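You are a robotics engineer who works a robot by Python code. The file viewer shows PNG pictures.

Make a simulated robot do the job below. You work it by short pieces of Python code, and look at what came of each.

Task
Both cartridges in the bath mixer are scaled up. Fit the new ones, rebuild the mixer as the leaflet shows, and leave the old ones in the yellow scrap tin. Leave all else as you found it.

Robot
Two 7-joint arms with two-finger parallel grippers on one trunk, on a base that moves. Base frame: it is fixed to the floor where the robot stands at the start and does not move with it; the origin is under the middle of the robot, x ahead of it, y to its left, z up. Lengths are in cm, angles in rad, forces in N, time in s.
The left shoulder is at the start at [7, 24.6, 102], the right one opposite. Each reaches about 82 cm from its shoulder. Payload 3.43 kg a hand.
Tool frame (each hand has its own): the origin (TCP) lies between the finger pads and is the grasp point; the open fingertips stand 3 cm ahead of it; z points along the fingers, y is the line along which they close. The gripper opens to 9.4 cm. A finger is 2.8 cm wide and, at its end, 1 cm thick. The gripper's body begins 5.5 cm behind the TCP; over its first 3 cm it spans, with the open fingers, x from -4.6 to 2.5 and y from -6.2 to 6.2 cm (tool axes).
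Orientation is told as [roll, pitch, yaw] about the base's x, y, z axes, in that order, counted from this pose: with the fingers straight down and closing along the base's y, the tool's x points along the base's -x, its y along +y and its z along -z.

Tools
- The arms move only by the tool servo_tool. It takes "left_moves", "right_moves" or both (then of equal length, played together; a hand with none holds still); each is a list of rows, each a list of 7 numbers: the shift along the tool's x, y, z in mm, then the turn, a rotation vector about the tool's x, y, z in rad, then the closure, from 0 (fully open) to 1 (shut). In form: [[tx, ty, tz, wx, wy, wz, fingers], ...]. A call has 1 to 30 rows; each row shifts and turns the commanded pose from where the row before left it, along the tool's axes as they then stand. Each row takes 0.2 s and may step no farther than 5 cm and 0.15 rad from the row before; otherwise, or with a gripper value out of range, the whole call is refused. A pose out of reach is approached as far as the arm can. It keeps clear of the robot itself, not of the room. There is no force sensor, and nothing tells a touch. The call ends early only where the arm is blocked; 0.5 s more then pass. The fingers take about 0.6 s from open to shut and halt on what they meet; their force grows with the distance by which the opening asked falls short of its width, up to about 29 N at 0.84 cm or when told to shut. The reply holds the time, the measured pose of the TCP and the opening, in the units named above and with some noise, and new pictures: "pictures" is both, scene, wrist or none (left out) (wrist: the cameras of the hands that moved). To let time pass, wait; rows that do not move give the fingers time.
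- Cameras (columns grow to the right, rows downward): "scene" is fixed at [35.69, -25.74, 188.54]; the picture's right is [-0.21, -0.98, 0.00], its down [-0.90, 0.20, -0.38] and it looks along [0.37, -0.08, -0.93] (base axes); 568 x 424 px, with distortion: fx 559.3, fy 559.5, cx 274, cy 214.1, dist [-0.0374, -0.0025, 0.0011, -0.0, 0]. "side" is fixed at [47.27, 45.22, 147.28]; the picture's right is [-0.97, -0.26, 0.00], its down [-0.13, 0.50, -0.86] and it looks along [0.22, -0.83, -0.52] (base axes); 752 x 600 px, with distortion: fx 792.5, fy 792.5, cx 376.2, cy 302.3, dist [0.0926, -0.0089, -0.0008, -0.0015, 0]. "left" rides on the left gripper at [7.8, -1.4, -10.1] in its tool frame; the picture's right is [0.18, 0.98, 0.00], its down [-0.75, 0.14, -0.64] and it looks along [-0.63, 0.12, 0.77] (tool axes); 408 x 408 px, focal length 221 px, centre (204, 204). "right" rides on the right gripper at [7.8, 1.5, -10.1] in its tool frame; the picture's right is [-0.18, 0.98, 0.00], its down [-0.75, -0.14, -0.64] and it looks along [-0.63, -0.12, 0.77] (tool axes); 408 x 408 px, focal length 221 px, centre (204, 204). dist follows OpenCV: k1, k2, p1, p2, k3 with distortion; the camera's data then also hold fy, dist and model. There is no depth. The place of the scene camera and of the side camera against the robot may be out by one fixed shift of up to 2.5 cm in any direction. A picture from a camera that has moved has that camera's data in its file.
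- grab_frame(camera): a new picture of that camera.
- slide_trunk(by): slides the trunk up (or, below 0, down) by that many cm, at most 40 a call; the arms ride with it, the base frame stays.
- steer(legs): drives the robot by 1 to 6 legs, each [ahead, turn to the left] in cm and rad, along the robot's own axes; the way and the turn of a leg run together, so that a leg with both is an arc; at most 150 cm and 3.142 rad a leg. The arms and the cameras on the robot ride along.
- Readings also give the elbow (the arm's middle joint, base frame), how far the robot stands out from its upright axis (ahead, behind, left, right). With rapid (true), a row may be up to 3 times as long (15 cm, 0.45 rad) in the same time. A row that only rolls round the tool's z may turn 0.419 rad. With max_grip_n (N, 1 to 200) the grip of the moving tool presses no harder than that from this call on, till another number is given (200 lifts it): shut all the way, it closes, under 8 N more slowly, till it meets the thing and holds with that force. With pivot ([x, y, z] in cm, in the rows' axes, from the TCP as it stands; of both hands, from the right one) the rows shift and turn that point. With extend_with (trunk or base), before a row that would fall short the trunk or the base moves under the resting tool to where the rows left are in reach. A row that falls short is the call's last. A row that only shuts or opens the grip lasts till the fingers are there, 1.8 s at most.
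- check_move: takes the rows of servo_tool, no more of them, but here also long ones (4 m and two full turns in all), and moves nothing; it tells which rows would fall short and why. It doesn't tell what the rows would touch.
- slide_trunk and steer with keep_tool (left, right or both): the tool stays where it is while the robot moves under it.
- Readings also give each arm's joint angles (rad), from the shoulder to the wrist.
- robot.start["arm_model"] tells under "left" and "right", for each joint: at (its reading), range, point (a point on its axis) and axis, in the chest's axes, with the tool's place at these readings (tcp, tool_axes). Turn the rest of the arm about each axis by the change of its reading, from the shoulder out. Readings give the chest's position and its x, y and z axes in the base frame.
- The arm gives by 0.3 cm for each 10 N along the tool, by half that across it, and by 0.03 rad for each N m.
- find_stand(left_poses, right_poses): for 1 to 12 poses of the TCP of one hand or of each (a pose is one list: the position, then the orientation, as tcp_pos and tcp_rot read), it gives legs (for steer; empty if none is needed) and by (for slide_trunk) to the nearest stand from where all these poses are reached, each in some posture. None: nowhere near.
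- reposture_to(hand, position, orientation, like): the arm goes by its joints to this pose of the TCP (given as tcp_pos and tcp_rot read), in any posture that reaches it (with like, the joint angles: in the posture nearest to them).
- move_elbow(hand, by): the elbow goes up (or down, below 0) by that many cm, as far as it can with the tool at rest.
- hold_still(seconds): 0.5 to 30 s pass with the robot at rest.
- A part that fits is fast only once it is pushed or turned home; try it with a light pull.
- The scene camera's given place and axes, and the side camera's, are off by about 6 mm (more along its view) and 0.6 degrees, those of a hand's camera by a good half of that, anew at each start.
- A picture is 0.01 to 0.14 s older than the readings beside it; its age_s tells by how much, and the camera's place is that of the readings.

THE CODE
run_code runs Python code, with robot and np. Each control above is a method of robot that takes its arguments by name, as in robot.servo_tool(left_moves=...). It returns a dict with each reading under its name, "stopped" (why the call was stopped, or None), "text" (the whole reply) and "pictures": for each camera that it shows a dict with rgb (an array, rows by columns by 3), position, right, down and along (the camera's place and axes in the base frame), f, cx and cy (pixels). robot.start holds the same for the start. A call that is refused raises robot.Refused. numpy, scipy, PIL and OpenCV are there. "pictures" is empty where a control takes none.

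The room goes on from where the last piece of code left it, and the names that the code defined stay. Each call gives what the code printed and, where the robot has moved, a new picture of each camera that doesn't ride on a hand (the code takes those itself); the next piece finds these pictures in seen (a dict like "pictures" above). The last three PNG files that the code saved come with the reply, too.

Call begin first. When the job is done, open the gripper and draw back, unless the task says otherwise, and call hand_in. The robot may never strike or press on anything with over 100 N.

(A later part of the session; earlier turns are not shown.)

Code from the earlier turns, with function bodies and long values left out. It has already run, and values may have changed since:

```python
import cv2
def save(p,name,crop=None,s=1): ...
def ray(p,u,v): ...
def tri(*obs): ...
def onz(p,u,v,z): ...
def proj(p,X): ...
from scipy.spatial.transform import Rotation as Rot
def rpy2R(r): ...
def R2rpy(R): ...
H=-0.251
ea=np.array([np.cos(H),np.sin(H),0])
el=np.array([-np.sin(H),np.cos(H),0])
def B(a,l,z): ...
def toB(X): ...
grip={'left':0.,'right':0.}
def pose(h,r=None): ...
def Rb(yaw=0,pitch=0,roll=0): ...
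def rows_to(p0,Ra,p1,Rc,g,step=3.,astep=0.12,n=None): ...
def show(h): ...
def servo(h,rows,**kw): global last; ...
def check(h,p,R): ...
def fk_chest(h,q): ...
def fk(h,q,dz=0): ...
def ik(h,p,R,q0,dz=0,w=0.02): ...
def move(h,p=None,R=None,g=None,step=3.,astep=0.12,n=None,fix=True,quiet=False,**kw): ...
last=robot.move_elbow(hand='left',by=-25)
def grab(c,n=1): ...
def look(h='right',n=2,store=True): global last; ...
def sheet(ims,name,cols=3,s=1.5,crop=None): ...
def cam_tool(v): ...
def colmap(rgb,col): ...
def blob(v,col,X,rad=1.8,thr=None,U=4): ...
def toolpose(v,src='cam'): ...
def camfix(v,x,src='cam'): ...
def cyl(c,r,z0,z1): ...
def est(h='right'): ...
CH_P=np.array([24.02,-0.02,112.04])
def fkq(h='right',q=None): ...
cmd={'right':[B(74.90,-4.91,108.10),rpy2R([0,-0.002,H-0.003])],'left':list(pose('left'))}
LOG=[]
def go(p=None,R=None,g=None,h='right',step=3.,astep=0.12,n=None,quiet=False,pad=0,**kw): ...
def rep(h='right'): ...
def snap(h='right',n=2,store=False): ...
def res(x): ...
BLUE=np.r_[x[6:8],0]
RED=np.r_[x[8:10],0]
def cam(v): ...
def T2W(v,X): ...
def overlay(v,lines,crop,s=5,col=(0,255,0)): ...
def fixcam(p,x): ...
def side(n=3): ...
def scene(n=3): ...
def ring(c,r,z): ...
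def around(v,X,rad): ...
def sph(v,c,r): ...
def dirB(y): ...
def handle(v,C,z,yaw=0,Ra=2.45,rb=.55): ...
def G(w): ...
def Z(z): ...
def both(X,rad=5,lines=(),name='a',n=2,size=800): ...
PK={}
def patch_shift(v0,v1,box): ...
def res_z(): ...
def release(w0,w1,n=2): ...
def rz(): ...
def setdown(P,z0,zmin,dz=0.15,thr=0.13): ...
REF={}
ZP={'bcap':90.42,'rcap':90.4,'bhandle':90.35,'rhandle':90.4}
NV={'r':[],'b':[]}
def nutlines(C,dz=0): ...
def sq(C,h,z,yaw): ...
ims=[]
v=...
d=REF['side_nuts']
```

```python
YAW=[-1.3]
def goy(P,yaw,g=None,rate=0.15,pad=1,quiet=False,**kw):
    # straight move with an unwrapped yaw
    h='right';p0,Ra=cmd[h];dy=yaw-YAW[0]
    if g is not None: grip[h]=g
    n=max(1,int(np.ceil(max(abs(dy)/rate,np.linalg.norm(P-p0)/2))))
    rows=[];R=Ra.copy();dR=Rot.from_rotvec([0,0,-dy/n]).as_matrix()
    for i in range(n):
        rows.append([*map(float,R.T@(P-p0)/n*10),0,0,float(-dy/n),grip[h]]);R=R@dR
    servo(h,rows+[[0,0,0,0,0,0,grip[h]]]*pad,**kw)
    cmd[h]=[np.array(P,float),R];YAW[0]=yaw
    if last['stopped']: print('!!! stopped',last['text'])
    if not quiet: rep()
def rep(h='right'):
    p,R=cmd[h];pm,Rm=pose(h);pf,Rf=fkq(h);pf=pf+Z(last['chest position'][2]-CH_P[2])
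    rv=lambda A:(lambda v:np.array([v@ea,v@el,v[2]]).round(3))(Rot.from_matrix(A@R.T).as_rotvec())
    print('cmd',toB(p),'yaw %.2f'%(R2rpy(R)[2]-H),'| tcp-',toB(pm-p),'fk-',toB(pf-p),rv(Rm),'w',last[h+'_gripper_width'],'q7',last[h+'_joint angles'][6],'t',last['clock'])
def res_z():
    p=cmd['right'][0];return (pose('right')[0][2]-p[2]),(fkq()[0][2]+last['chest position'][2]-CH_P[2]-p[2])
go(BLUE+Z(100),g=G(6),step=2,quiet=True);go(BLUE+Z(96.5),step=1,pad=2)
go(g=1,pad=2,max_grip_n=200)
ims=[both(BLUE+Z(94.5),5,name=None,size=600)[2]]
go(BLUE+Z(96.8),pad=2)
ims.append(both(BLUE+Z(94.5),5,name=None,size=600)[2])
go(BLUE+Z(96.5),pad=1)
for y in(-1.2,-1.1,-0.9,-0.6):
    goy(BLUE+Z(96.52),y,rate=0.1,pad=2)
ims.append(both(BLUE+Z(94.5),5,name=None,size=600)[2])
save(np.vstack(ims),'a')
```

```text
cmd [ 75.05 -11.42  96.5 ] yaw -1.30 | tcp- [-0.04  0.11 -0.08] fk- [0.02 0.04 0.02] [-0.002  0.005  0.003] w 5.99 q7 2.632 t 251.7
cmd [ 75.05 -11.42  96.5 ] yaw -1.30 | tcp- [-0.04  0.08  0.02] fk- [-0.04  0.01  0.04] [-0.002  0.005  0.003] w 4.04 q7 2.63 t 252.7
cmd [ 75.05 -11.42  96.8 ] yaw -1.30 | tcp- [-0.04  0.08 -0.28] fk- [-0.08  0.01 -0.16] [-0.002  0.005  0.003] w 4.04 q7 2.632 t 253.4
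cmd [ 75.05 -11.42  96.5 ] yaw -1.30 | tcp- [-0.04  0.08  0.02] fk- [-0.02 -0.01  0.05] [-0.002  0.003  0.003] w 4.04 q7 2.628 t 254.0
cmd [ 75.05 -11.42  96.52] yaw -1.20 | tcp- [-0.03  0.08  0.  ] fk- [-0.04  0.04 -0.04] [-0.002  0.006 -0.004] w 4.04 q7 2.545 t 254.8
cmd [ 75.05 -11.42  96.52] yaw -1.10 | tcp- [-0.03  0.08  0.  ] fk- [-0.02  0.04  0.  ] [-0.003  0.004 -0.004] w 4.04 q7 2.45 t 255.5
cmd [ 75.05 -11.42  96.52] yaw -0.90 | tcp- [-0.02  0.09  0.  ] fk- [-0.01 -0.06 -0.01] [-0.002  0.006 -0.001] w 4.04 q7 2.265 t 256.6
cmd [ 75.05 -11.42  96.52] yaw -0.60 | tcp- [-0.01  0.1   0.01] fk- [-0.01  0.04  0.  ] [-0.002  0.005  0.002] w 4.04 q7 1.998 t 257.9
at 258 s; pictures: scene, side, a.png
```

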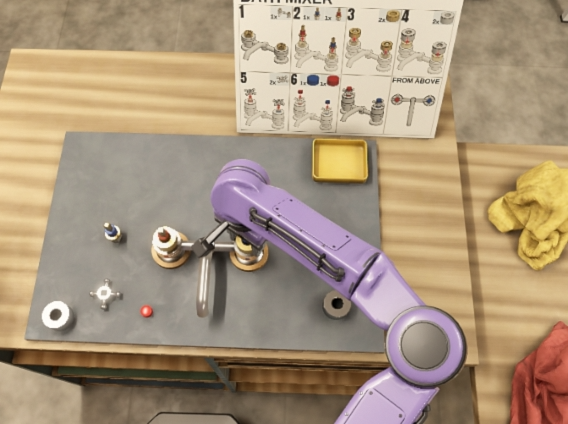

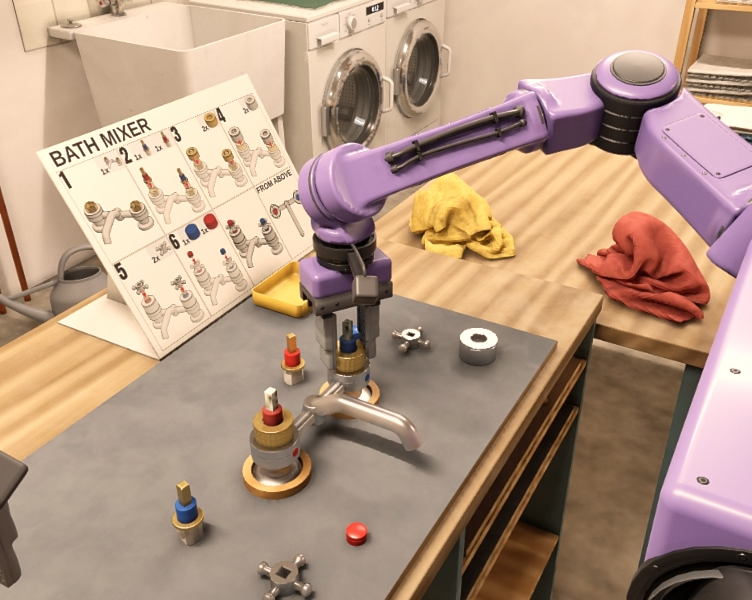

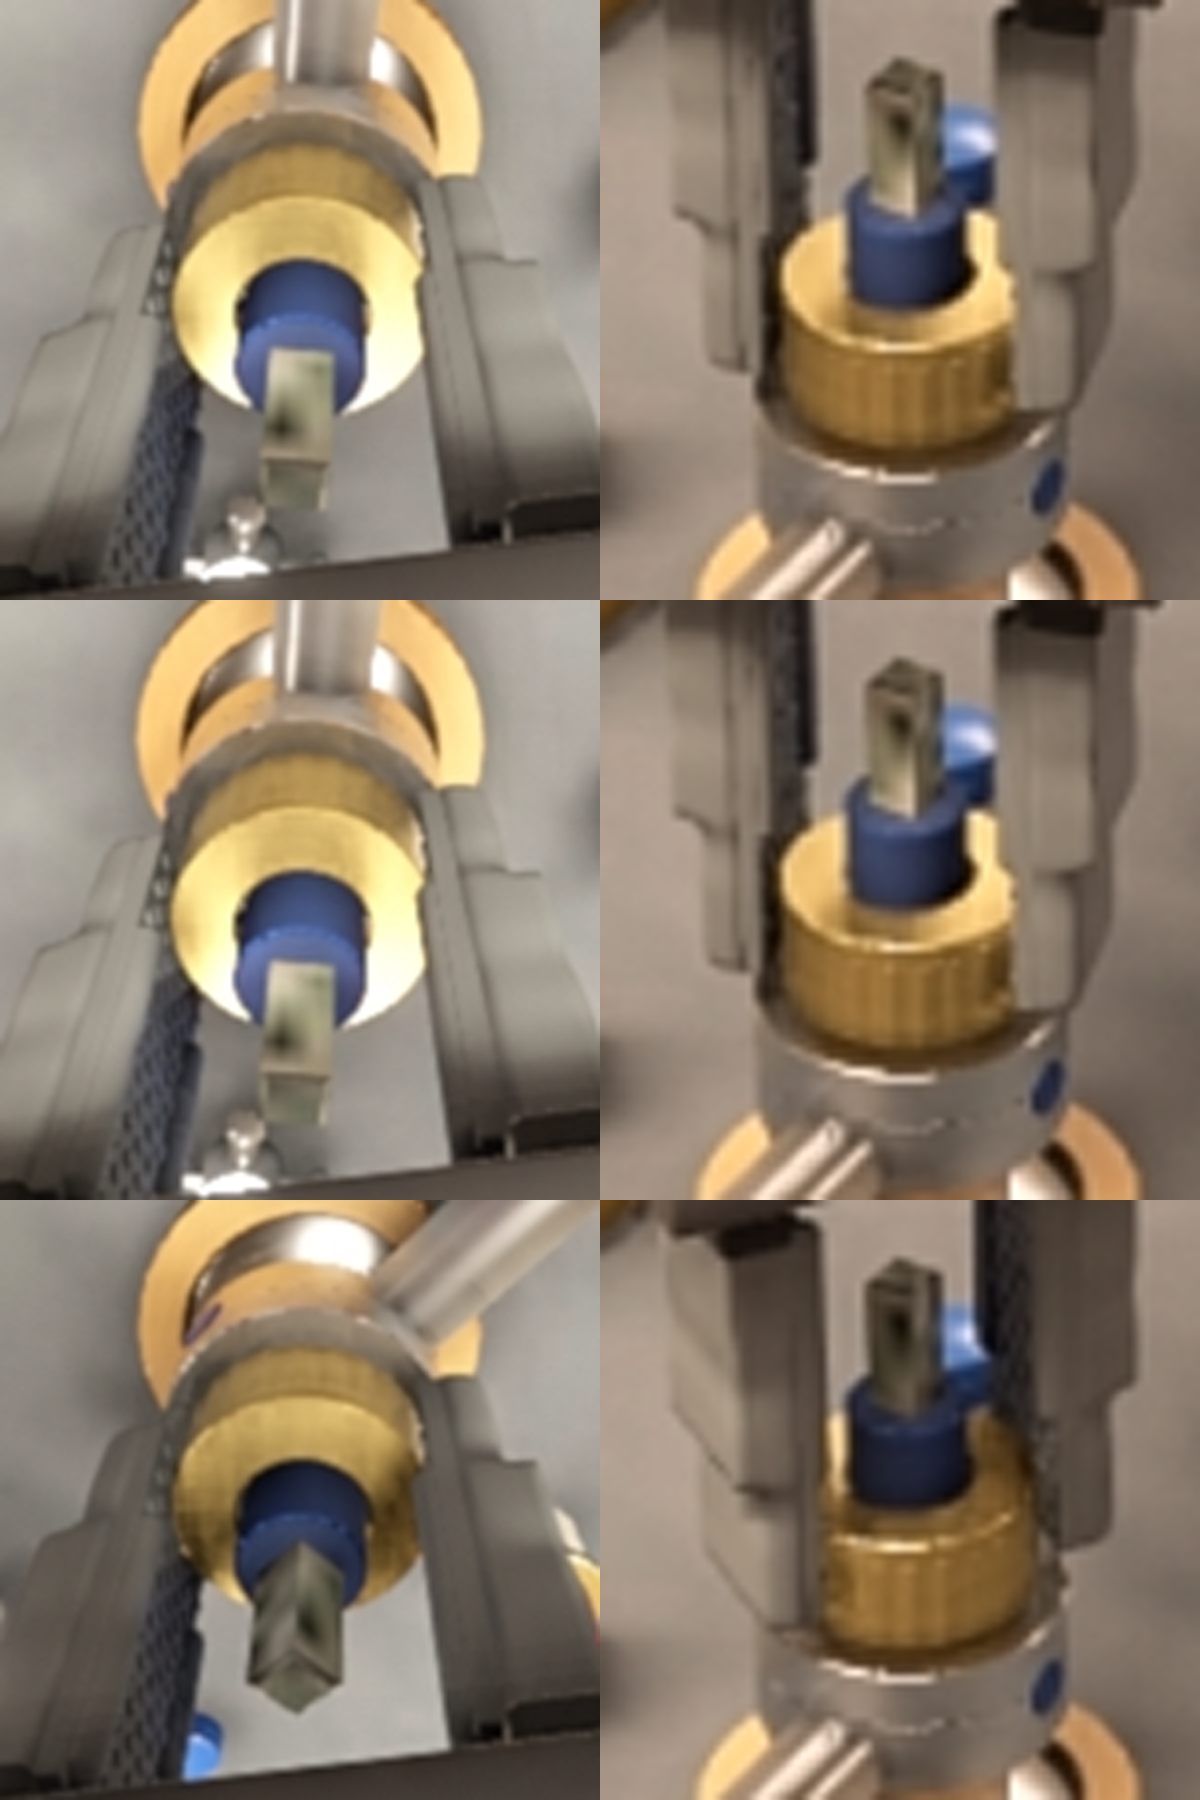

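```python
UN={'b':[]}
def unscrew(C,key,y1,pre=0.12,dy=0.4,bias=0.02):
    while YAW[0]<y1-1e-6:
        zm=pose('right')[0][2]-bias
        goy(C+Z(zm+pre),min(YAW[0]+dy,y1),rate=0.14,pad=1,quiet=True)
        pm,Rm=pose('right');e=Rot.from_matrix(Rm@cmd['right'][1].T).as_rotvec()
        UN[key].append((YAW[0],pm[2]));print('yaw %.2f cmdz %.2f z %.2f'%(YAW[0],cmd['right'][0][2],pm[2]),toB(pm-cmd['right'][0]),e.round(3),last['right_gripper_width'],last['right_joint angles'][6])
        if pm[2]-zm-bias>pre*0.8 and len(UN[key])>1 and UN[key][-2][1]-UN[key][-3][1]>pre*.8: print('free?');return True
    return False
unscrew(BLUE,'b',4.2)
v,d,_=both(BLUE+Z(94.5),5)
```

```text
yaw -0.20 cmdz 96.63 z 96.54 [-0.    0.12 -0.09] [-0.003  0.003  0.   ] 4.04 1.632
yaw 0.20 cmdz 96.64 z 96.55 [-0.01  0.14 -0.09] [-0.005  0.002  0.003] 4.04 1.265
yaw 0.60 cmdz 96.65 z 96.48 [ 0.04  0.13 -0.17] [-0.007 -0.002  0.004] 4.04 0.901
yaw 1.00 cmdz 96.58 z 96.49 [ 0.03  0.14 -0.09] [-0.002 -0.003  0.002] 4.04 0.534
yaw 1.40 cmdz 96.59 z 96.50 [ 0.01  0.14 -0.09] [-0.003 -0.003  0.   ] 4.04 0.161
yaw 1.80 cmdz 96.60 z 96.51 [-0.01  0.14 -0.09] [-0.    -0.004  0.   ] 4.04 -0.208
yaw 2.20 cmdz 96.61 z 96.55 [-0.05  0.13 -0.06] [ 0.004 -0.004  0.004] 4.04 -0.585
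yaw 2.60 cmdz 96.65 z 96.56 [-0.05  0.12 -0.09] [ 0.003 -0.    -0.006] 4.04 -0.951
yaw 3.00 cmdz 96.66 z 96.56 [-0.05  0.11 -0.1 ] [ 0.003  0.002 -0.005] 4.04 -1.319
yaw 3.40 cmdz 96.66 z 96.57 [-0.04  0.09 -0.09] [ 0.001  0.006 -0.005] 4.04 -1.684
yaw 3.80 cmdz 96.67 z 96.58 [-0.04  0.08 -0.09] [-0.002  0.006 -0.005] 4.04 -2.046
yaw 4.20 cmdz 96.68 z 96.63 [ 0.02  0.12 -0.05] [ 0.001  0.005 -0.006] 4.04 -2.403
at 272 s; pictures: scene, side, a.png
```

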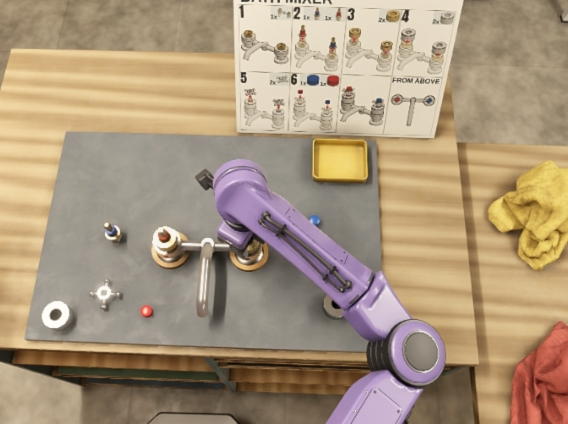

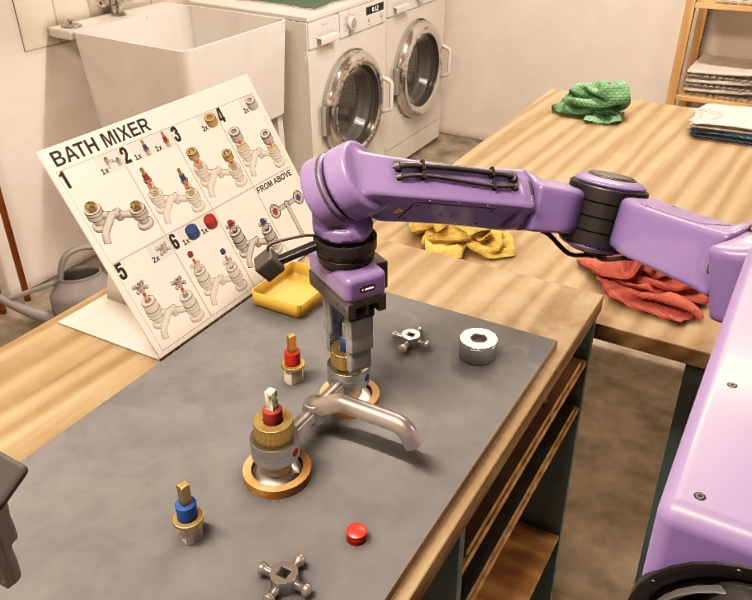

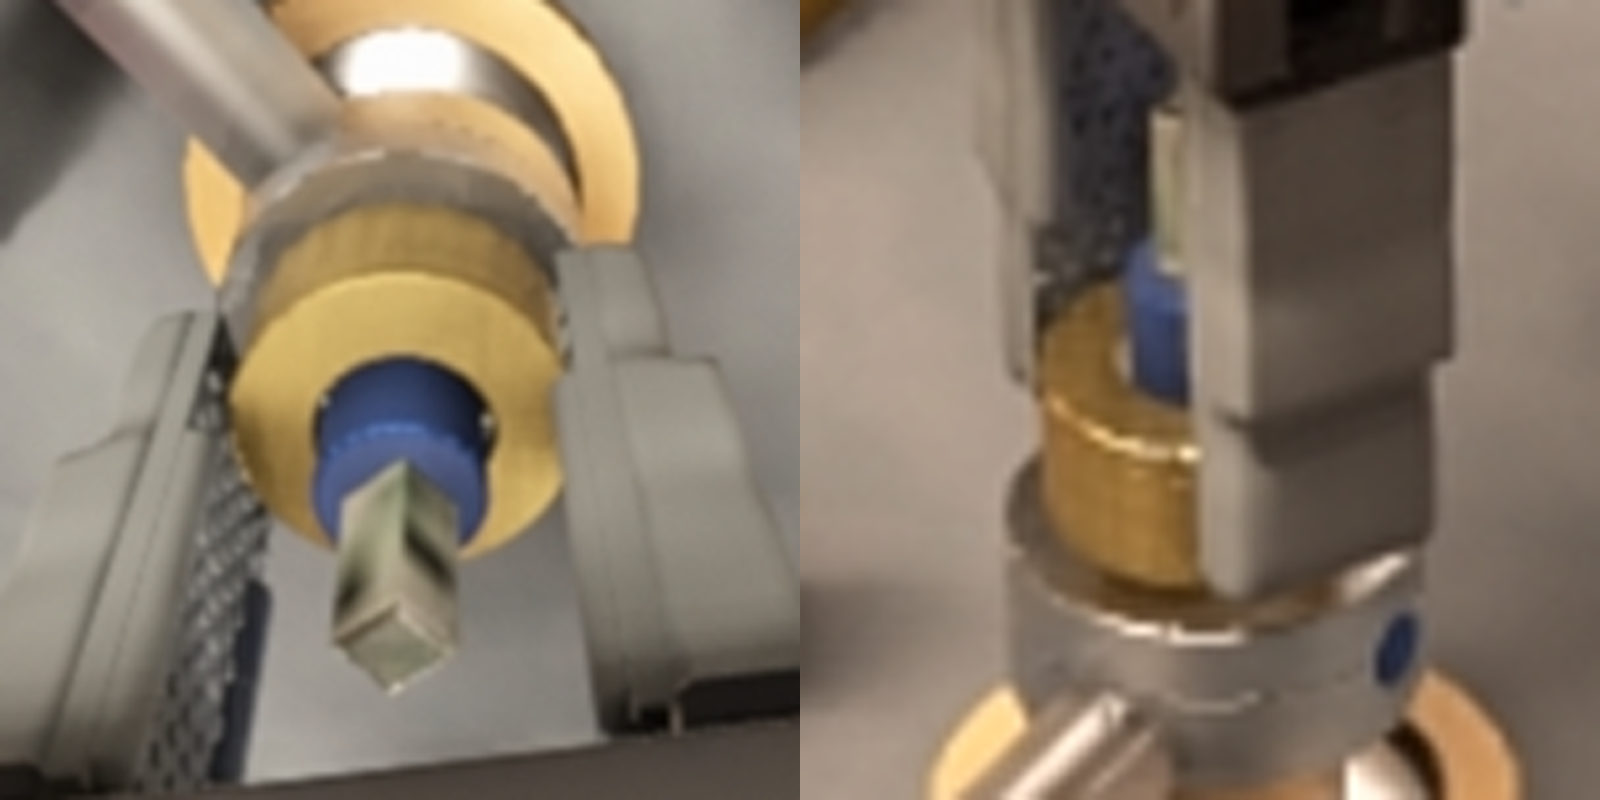

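```python
TOT={'b':5.5}
def regrip(C,z,y,w=5.6):
    go(C+Z(z),quiet=True)
    go(g=G(w),pad=1,quiet=True)
    goy(C+Z(z),y,rate=0.35,pad=2,quiet=True)
    go(g=1,pad=2)
def unscrew(C,key,y1,pre=0.2,dy=0.4):
    z0=cmd['right'][0][2];y0=YAW[0];b=pose('right')[0][2]-z0
    while YAW[0]<y1-1e-6:
        y=min(YAW[0]+dy,y1);zn=z0+(y-y0)*0.15/6.283
        TOT[key]+=y-YAW[0]
        goy(C+Z(zn+pre),y,rate=0.14,pad=1,quiet=True)
        pm,Rm=pose('right');e=Rot.from_matrix(Rm@cmd['right'][1].T).as_rotvec()
        up=pm[2]-b-zn
        print('tot %.2f yaw %.2f up %.2f'%(TOT[key],y,up),toB(pm-cmd['right'][0]),e.round(3),last['right_gripper_width'])
        if up>pre*0.7:
            go(C+Z(zn+pre+.25),pad=2,quiet=True);up=pose('right')[0][2]-b-zn;print('  test up',round(up,2))
            if up>0.33: return True
    return False
regrip(BLUE,96.6,-1.3)
print(unscrew(BLUE,'b',4.2))
v,d,_=both(BLUE+Z(94.5),5)
```

```text
cmd [ 75.05 -11.42  96.6 ] yaw -1.30 | tcp- [-0.02  0.01  0.11] fk- [-0.04 -0.01 -0.15] [ 0.003  0.004 -0.001] w 4.15 q7 2.59 t 277.9
tot 5.90 yaw -0.90 up 0.00 [ 0.    0.02 -0.09] [ 0.004  0.004 -0.001] 4.15
tot 6.30 yaw -0.50 up 0.00 [ 0.02  0.03 -0.09] [ 0.001  0.005 -0.002] 4.15
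tot 6.70 yaw -0.10 up 0.00 [ 0.02  0.06 -0.09] [-0.002  0.004  0.001] 4.15
tot 7.10 yaw 0.30 up 0.01 [ 0.02  0.07 -0.08] [-0.001  0.004 -0.002] 4.15
tot 7.50 yaw 0.70 up -0.29 [ 0.12  0.19 -0.38] [0.001 0.    0.001] 4.15
tot 7.90 yaw 1.10 up -0.29 [ 0.11  0.2  -0.38] [-0.     0.001  0.001] 4.15
tot 8.30 yaw 1.50 up -0.29 [ 0.1   0.21 -0.38] [-0.002  0.003 -0.   ] 4.15
tot 8.70 yaw 1.90 up -0.29 [ 0.08  0.21 -0.38] [-0.002  0.001 -0.001] 4.15
tot 9.10 yaw 2.30 up -0.20 [ 0.    0.09 -0.29] [-0.002  0.001 -0.001] 4.15
tot 9.50 yaw 2.70 up -0.20 [-0.    0.08 -0.29] [-0.     0.001  0.   ] 4.15
tot 9.90 yaw 3.10 up -0.20 [-0.01  0.06 -0.29] [-0.001  0.002  0.   ] 4.15
tot 10.30 yaw 3.50 up -0.19 [-0.01  0.05 -0.28] [0.    0.    0.002] 4.15
tot 10.70 yaw 3.90 up -0.24 [ 0.01  0.02 -0.33] [-0.002 -0.001  0.   ] 4.15
tot 11.00 yaw 4.20 up -0.25 [ 0.02  0.01 -0.34] [-0.001 -0.001  0.001] 4.15
False
at 292 s; pictures: scene, side, a.png
```

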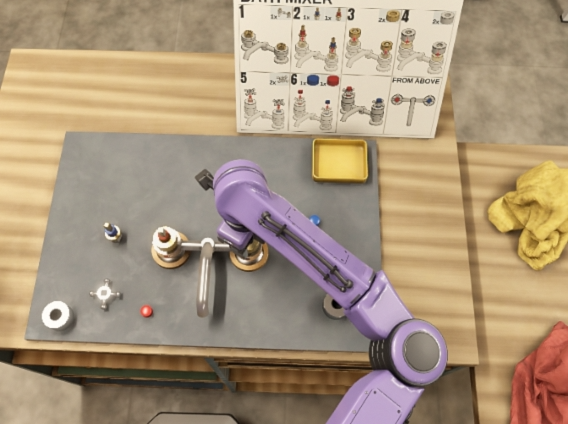

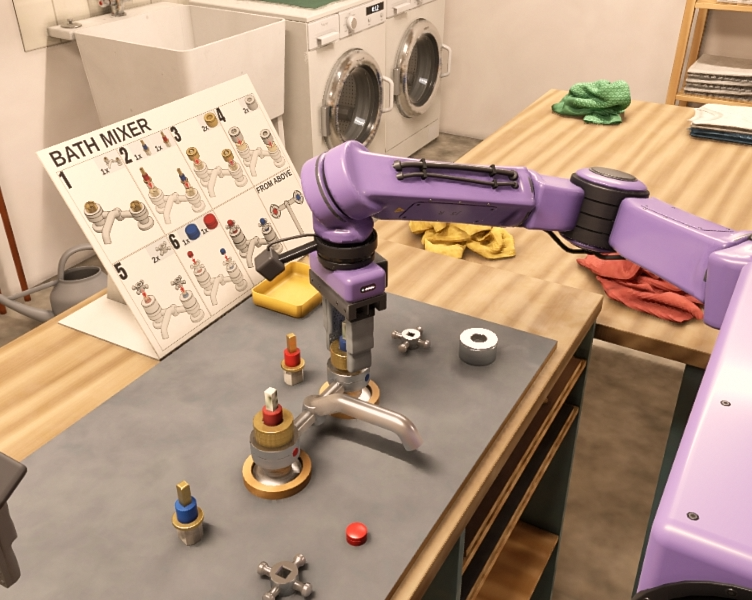

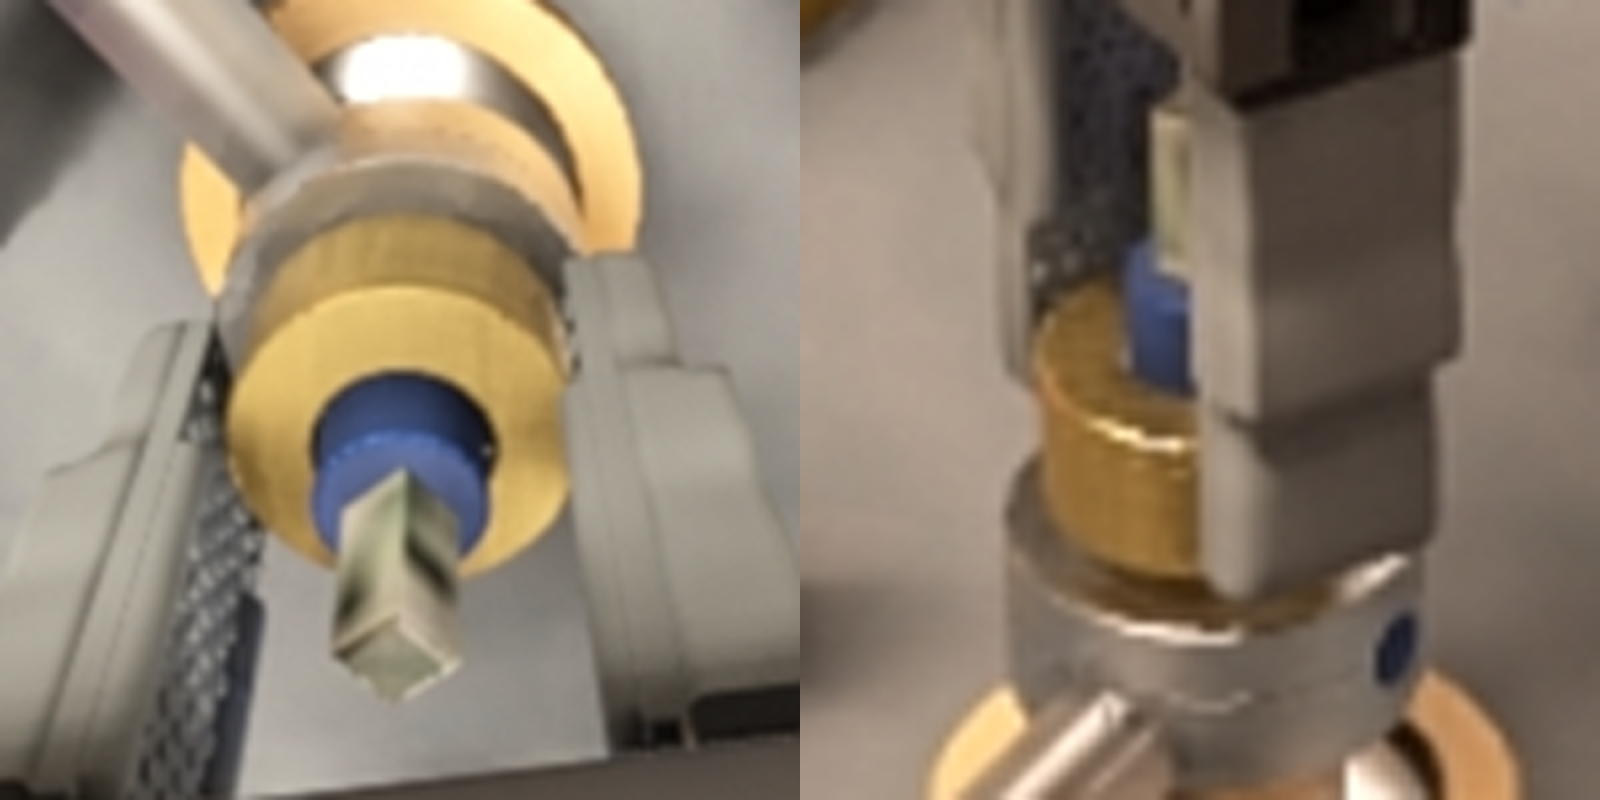

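```python
print(last['chest position'],last['trunk travel left (down, up)'],last['right_joint angles'])
regrip(BLUE,96.7,-1.3)
print(unscrew(BLUE,'b',4.2))
print(last['chest position'],last['trunk travel left (down, up)'],last['right_joint angles'])
v,d,_=both(BLUE+Z(94.5),5)
```

```text
[24.01, -0.02, 109.85] [-68.2, 15.8] [1.438, 0.744, 1.897, 1.71, -0.805, -2.292, -2.417]
cmd [ 75.05 -11.42  96.7 ] yaw -1.30 | tcp- [ 0.11  0.05 -0.21] fk- [ 0.   -0.05 -0.17] [ 0.005  0.001 -0.002] w 4.04 q7 2.555 t 297.9
tot 11.40 yaw -0.90 up 0.00 [ 0.12  0.06 -0.41] [ 0.003  0.003 -0.002] 4.04
tot 11.80 yaw -0.50 up 0.00 [ 0.13  0.06 -0.41] [0.002 0.006 0.   ] 4.04
tot 12.20 yaw -0.10 up 0.00 [ 0.14  0.08 -0.41] [-0.001  0.005  0.   ] 4.04
tot 12.60 yaw 0.30 up 0.00 [ 0.14  0.09 -0.41] [-0.002  0.004 -0.002] 4.04
tot 13.00 yaw 0.70 up 0.02 [ 0.02  0.17 -0.39] [-0.001  0.003 -0.   ] 4.04
tot 13.40 yaw 1.10 up 0.02 [ 0.    0.17 -0.39] [-0.003 -0.    -0.003] 4.04
tot 13.80 yaw 1.50 up 0.01 [-0.02  0.17 -0.4 ] [-0.001 -0.001  0.   ] 4.04
tot 14.20 yaw 1.90 up 0.01 [-0.03  0.17 -0.4 ] [-0.002 -0.001  0.002] 4.04
tot 14.60 yaw 2.30 up -0.07 [-0.02  0.23 -0.48] [-0.001 -0.003  0.   ] 4.04
tot 15.00 yaw 2.70 up -0.07 [-0.02  0.22 -0.48] [ 0.    -0.001  0.002] 4.04
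tot 15.40 yaw 3.10 up -0.07 [-0.03  0.21 -0.48] [ 0.001  0.001 -0.003] 4.04
tot 15.80 yaw 3.50 up -0.06 [-0.02  0.19 -0.47] [ 0.002 -0.001 -0.003] 4.04
tot 16.20 yaw 3.90 up -0.06 [-0.02  0.18 -0.47] [ 0.001 -0.     0.001] 4.04
tot 16.50 yaw 4.20 up 0.12 [ 0.07 -0.02 -0.29] [ 0.    -0.001  0.001] 4.04
False
[23.99, 0.02, 109.72] [-67.7, 16.3] [1.494, 0.756, 1.829, 1.709, -0.803, -2.231, -2.456]
at 312 s; pictures: scene, side, a.png
```

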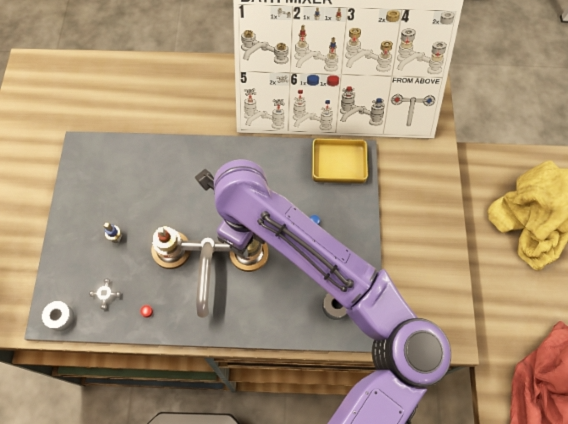

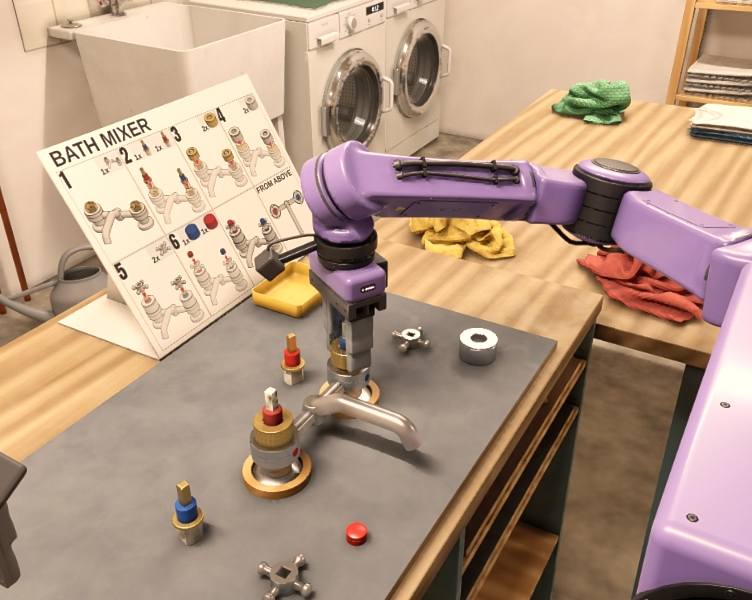

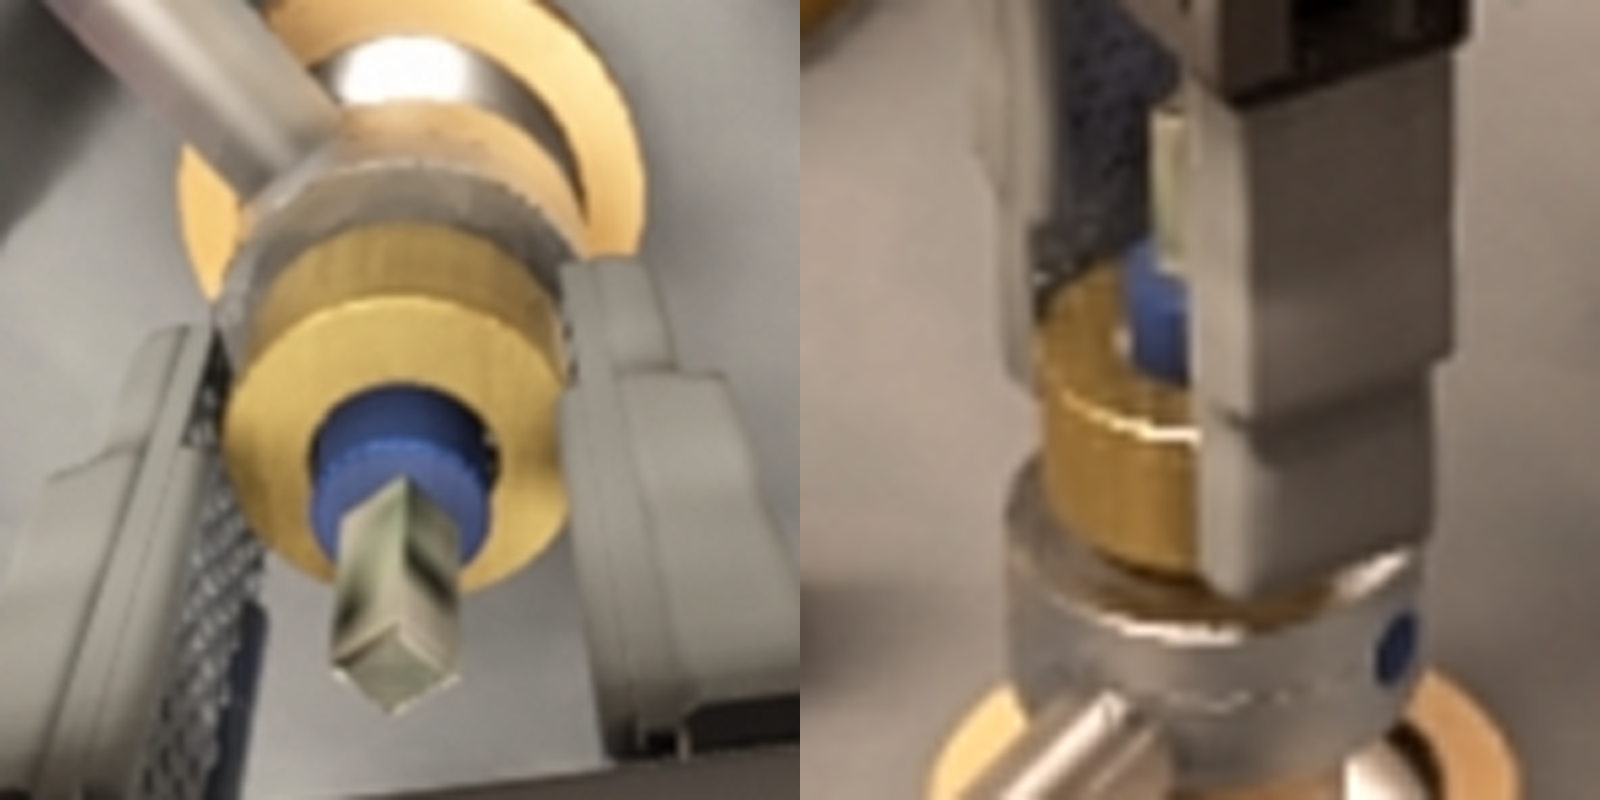

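```python
d0=side(2);rep()
go(cmd['right'][0]+Z(0.2),pad=2)
d1=side(2);print(patch_shift(d0,d1,(315,262,385,320)))
```

```text
cmd [ 75.05 -11.42  97.03] yaw -2.08 | tcp- [ 0.07 -0.02 -0.29] fk- [-0.06 -0.04 -0.39] [ 0.    -0.001  0.001] w 4.04 q7 -2.456 t 312.3
cmd [ 75.05 -11.42  97.23] yaw -2.08 | tcp- [ 0.08 -0.01 -0.49] fk- [-0.02 -0.01 -0.59] [ 0.    -0.001  0.001] w 4.04 q7 -2.456 t 312.9
[ 0.11 -0.09]
at 313 s; pictures: scene, side
```

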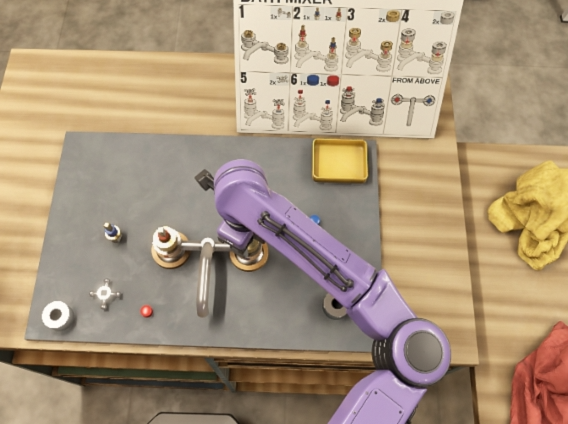

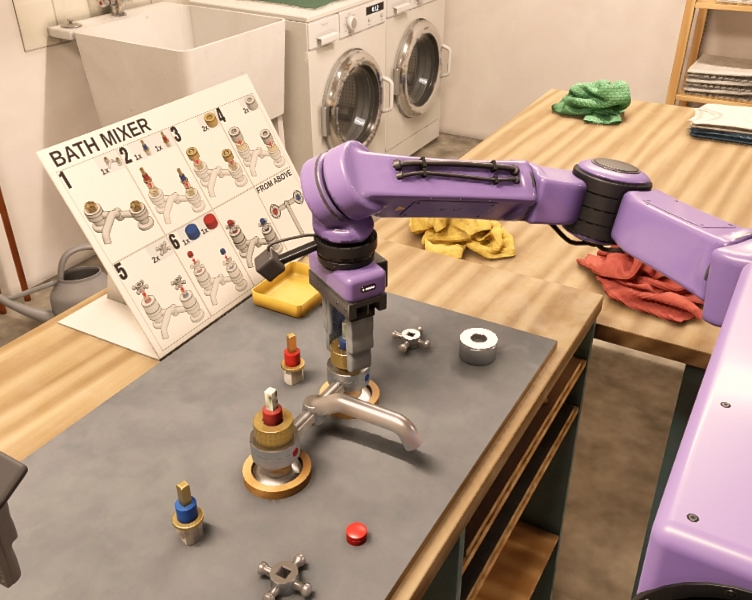

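```python
def regrip(C,z,y,w=5.6):
    go(C+Z(z),quiet=True)
    go(g=G(w),pad=1,quiet=True)
    goy(C+Z(z),y,rate=0.3,pad=4)
    go(g=1,pad=2)
regrip(BLUE,96.85,-1.3)
print(unscrew(BLUE,'b',4.2))
print(last['chest position'],last['trunk travel left (down, up)'],last['right_joint angles'])
v,d,_=both(BLUE+Z(94.5),5)
```

```text
cmd [ 75.05 -11.42  96.85] yaw -1.30 | tcp- [ 0.03  0.09 -0.25] fk- [ 0.03  0.04 -0.3 ] [-0.001  0.002 -0.003] w 5.64 q7 2.538 t 319.0
cmd [ 75.05 -11.42  96.85] yaw -1.30 | tcp- [ 0.01  0.07 -0.26] fk- [-0.02  0.05 -0.29] [-0.001  0.004 -0.001] w 4.15 q7 2.553 t 320.0
tot 16.90 yaw -0.90 up 0.00 [-0.    0.07 -0.46] [-0.001  0.001 -0.003] 4.15
tot 17.30 yaw -0.50 up 0.00 [ 0.02  0.07 -0.46] [0.002 0.004 0.004] 4.15
tot 17.70 yaw -0.10 up 0.00 [ 0.02  0.07 -0.46] [-0.001  0.005 -0.003] 4.15
tot 18.10 yaw 0.30 up 0.00 [ 0.03  0.08 -0.46] [-0.001  0.008  0.002] 4.15
tot 18.50 yaw 0.70 up 0.00 [ 0.02  0.08 -0.46] [-0.001  0.004 -0.003] 4.15
tot 18.90 yaw 1.10 up -0.24 [ 0.06  0.06 -0.7 ] [-0.     0.001  0.001] 4.15
tot 19.30 yaw 1.50 up 0.05 [-0.01  0.08 -0.41] [ 0.005  0.    -0.003] 4.15
tot 19.70 yaw 1.90 up 0.02 [ 0.01  0.09 -0.44] [ 0.003  0.006 -0.004] 4.15
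tot 20.10 yaw 2.30 up 0.02 [-0.05  0.12 -0.44] [-0.001  0.006 -0.001] 4.15
tot 20.50 yaw 2.70 up 0.06 [ 0.01  0.1  -0.4 ] [-0.001  0.005 -0.006] 4.15
tot 20.90 yaw 3.10 up -0.03 [ 0.    0.1  -0.49] [ 0.003 -0.002  0.   ] 4.15
tot 21.30 yaw 3.50 up -0.09 [ 0.09  0.07 -0.55] [0.003 0.002 0.002] 4.15
tot 21.70 yaw 3.90 up 0.01 [-0.02  0.1  -0.45] [ 0.003  0.004 -0.005] 4.15
tot 22.00 yaw 4.20 up 0.05 [ 0.02  0.12 -0.41] [-0.001  0.005 -0.001] 4.15
False
[24.06, 0.04, 109.72] [-67.7, 16.3] [1.412, 0.728, 1.936, 1.698, -0.787, -2.339, -2.389]
at 335 s; pictures: scene, side, a.png
```

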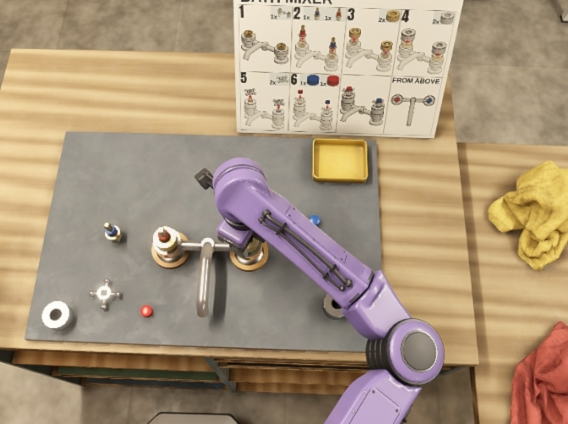

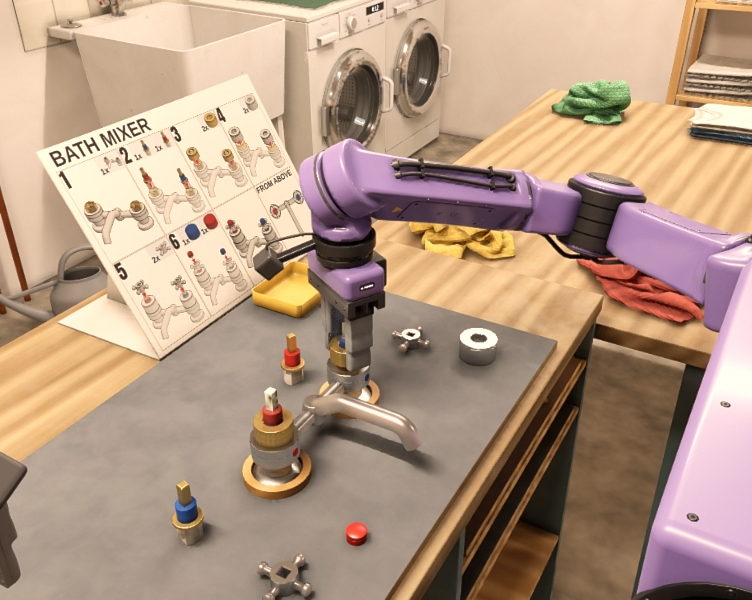

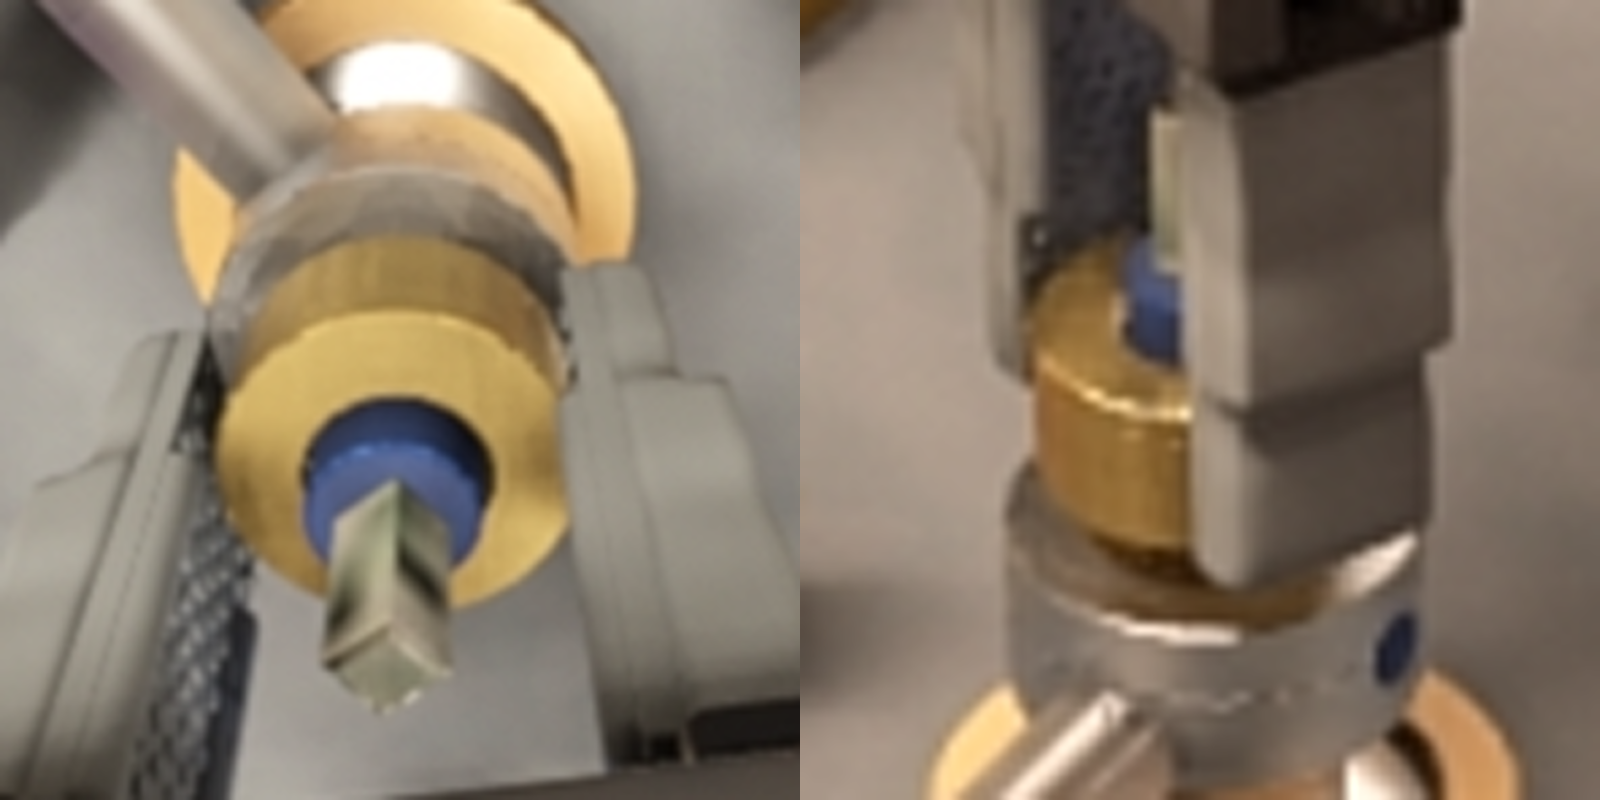

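```python
d0=side(2)
go(cmd['right'][0]+Z(0.3),pad=2)
d1=side(2);print(patch_shift(d0,d1,(315,262,385,320)))
go(cmd['right'][0]+Z(0.2),pad=2)
d2=side(2);print(patch_shift(d0,d2,(315,262,385,320)))
v,d,_=both(BLUE+Z(94.5),5)
```

```text
cmd [ 75.05 -11.42  97.48] yaw -2.08 | tcp- [ 0.01  0.01 -0.5 ] fk- [ 0.07 -0.03 -0.48] [-0.002  0.005 -0.003] w 4.15 q7 -2.386 t 336.1
[ 0.04 -1.67]
cmd [ 75.05 -11.42  97.68] yaw -2.08 | tcp- [ 0.12  0.13 -0.53] fk- [ 0.05  0.04 -0.47] [-0.002  0.005 -0.003] w 4.15 q7 -2.384 t 337.0
[-0.16 -3.07]
at 337 s; pictures: scene, side, a.png
```

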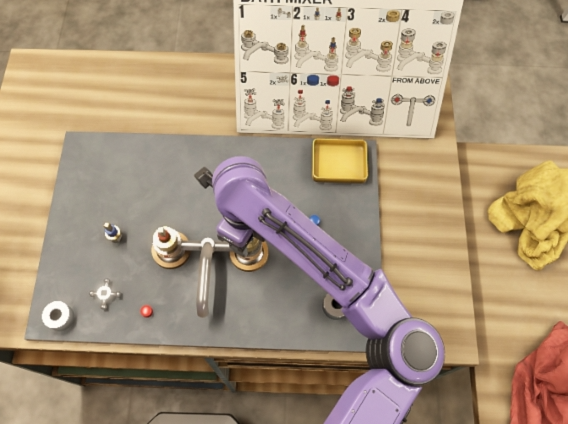

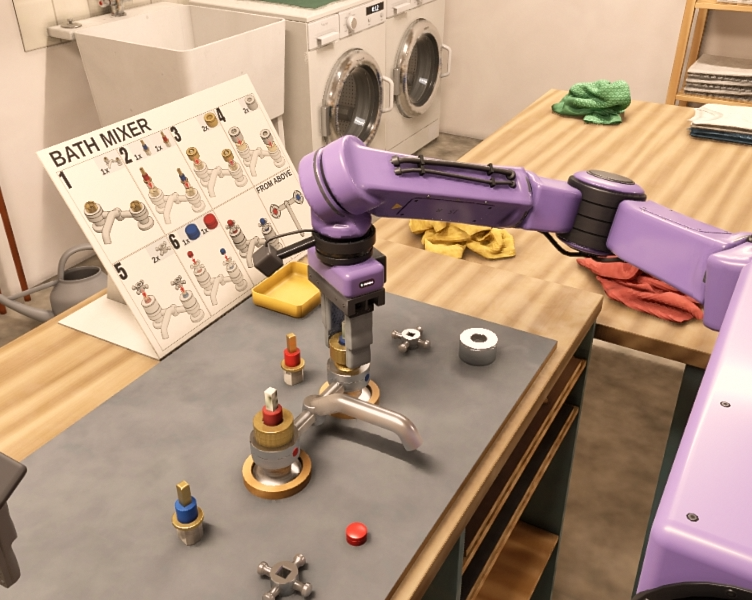

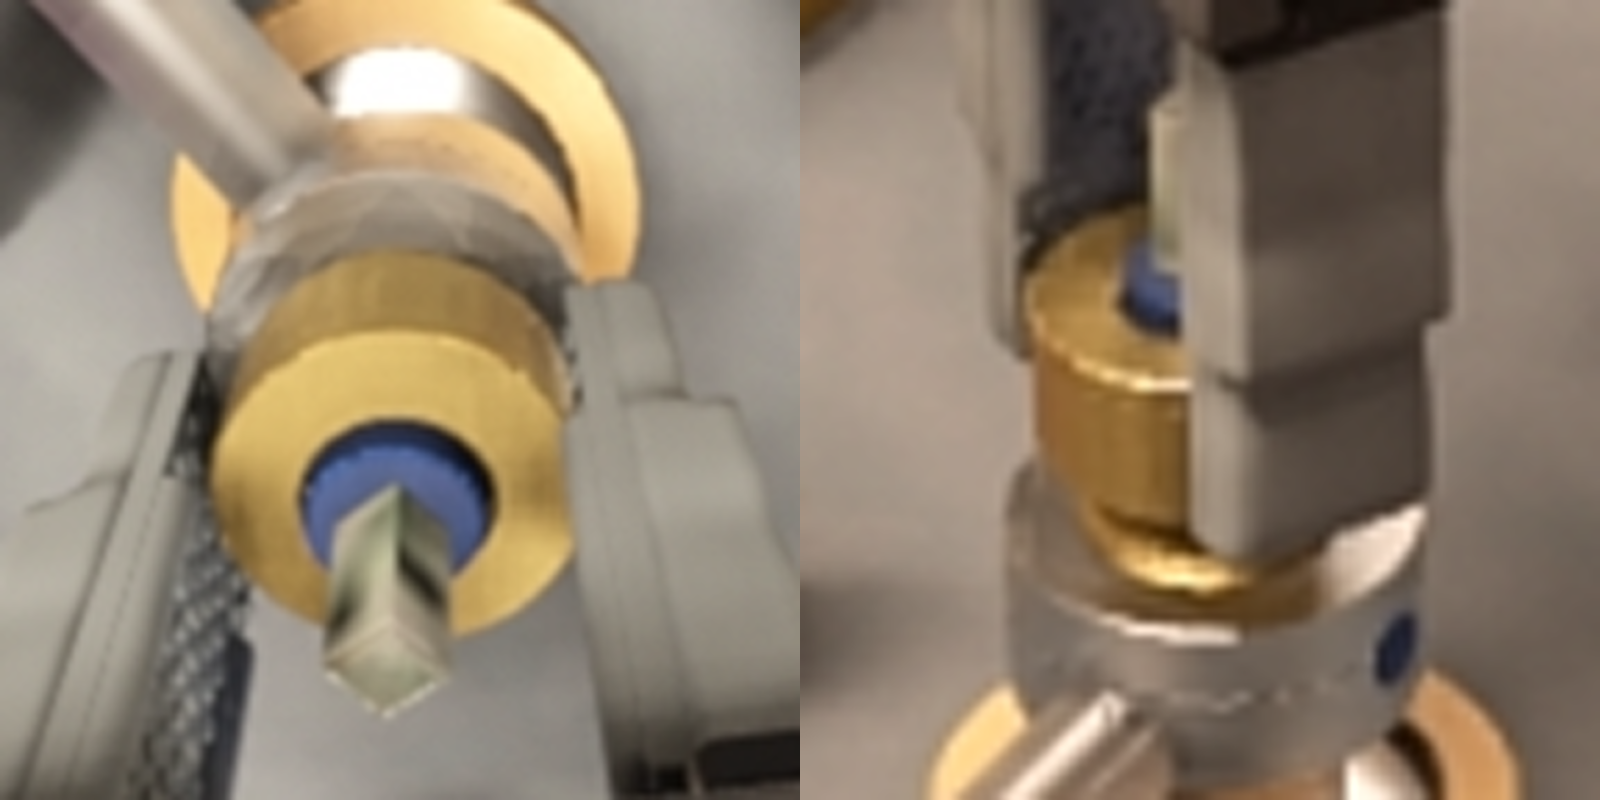

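```python
def resync(n=6,amp=0.5,h='right'):
    P0=cmd[h][0].copy();E=[];Er=[]
    for i in range(n):
        go(P0+Z(amp*((i+1)%2)),pad=2,quiet=True)
        a,b,c=est(h);E+=[a-cmd[h][0],b-cmd[h][0]];Er.append(Rot.from_matrix(pose(h)[1]@cmd[h][1].T).as_rotvec())
    e=np.mean(E,0)-BIAS;er=np.mean(Er,0)
    print('resync',toB(e),'sd',np.std(E,0).round(2),er.round(4))
    return e,er
BIAS=np.mean([l[3]-l[1] for l in LOG[:15]],0);print('bias in calibration',toB(BIAS))
go(BLUE+Z(100),step=.5);go(BLUE+Z(105),step=1,pad=1)
goy(BLUE+Z(105),0,rate=0.3,pad=2)
e,er=resync()
cmd['right'][0]=cmd['right'][0]+Z(e[2])
go(BLUE+Z(105),pad=1)
REF['bnut_hold']=cam(snap())
PK['bnut']=B(66,-18,0)
go(PK['bnut']+Z(105))
zc=setdown(PK['bnut'],90.7,90.1)
v,d,_=both(PK['bnut']+Z(88),5)
save(overlay(d,[],around(d,BLUE+Z(94),5),10),'b')
```

```text
bias in calibration [-0.01  0.05 -0.02]
cmd [ 75.05 -11.42 100.  ] yaw -2.08 | tcp- [ 0.11  0.03 -0.52] fk- [ 0.04  0.09 -0.43] [-0.002  0.005 -0.003] w 4.15 q7 -2.358 t 338.3
cmd [ 75.05 -11.42 105.  ] yaw -2.08 | tcp- [ 0.04  0.22 -0.39] fk- [ 0.13  0.1  -0.4 ] [-0.002  0.005 -0.003] w 4.15 q7 -2.316 t 339.8
cmd [ 75.05 -11.42 105.  ] yaw -0.00 | tcp- [ 0.04 -0.04 -0.42] fk- [ 0.06 -0.05 -0.43] [0.004 0.002 0.002] w 4.15 q7 1.239 t 343.2
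resync [ 0.09 -0.01 -0.46] sd [0.06 0.08 0.06] [0.0038 0.0014 0.0032]
cmd [ 75.05 -11.42 105.  ] yaw -0.00 | tcp- [ 0.03 -0.04 -0.03] fk- [ 0.   -0.05 -0.06] [0.003 0.003 0.005] w 4.15 q7 1.244 t 348.6
cmd [ 66. -18. 105.] yaw -0.00 | tcp- [-0.04  0.26 -0.04] fk- [-0.02  0.12 -0.01] [0.003 0.003 0.005] w 4.15 q7 1.33 t 349.9
setdown [ 0.1   0.01  0.07 -0.01 -0.    0.08] cmd z 90.25 contact ~ 90.27
at 356 s; pictures: scene, side, a.png, b.png
```

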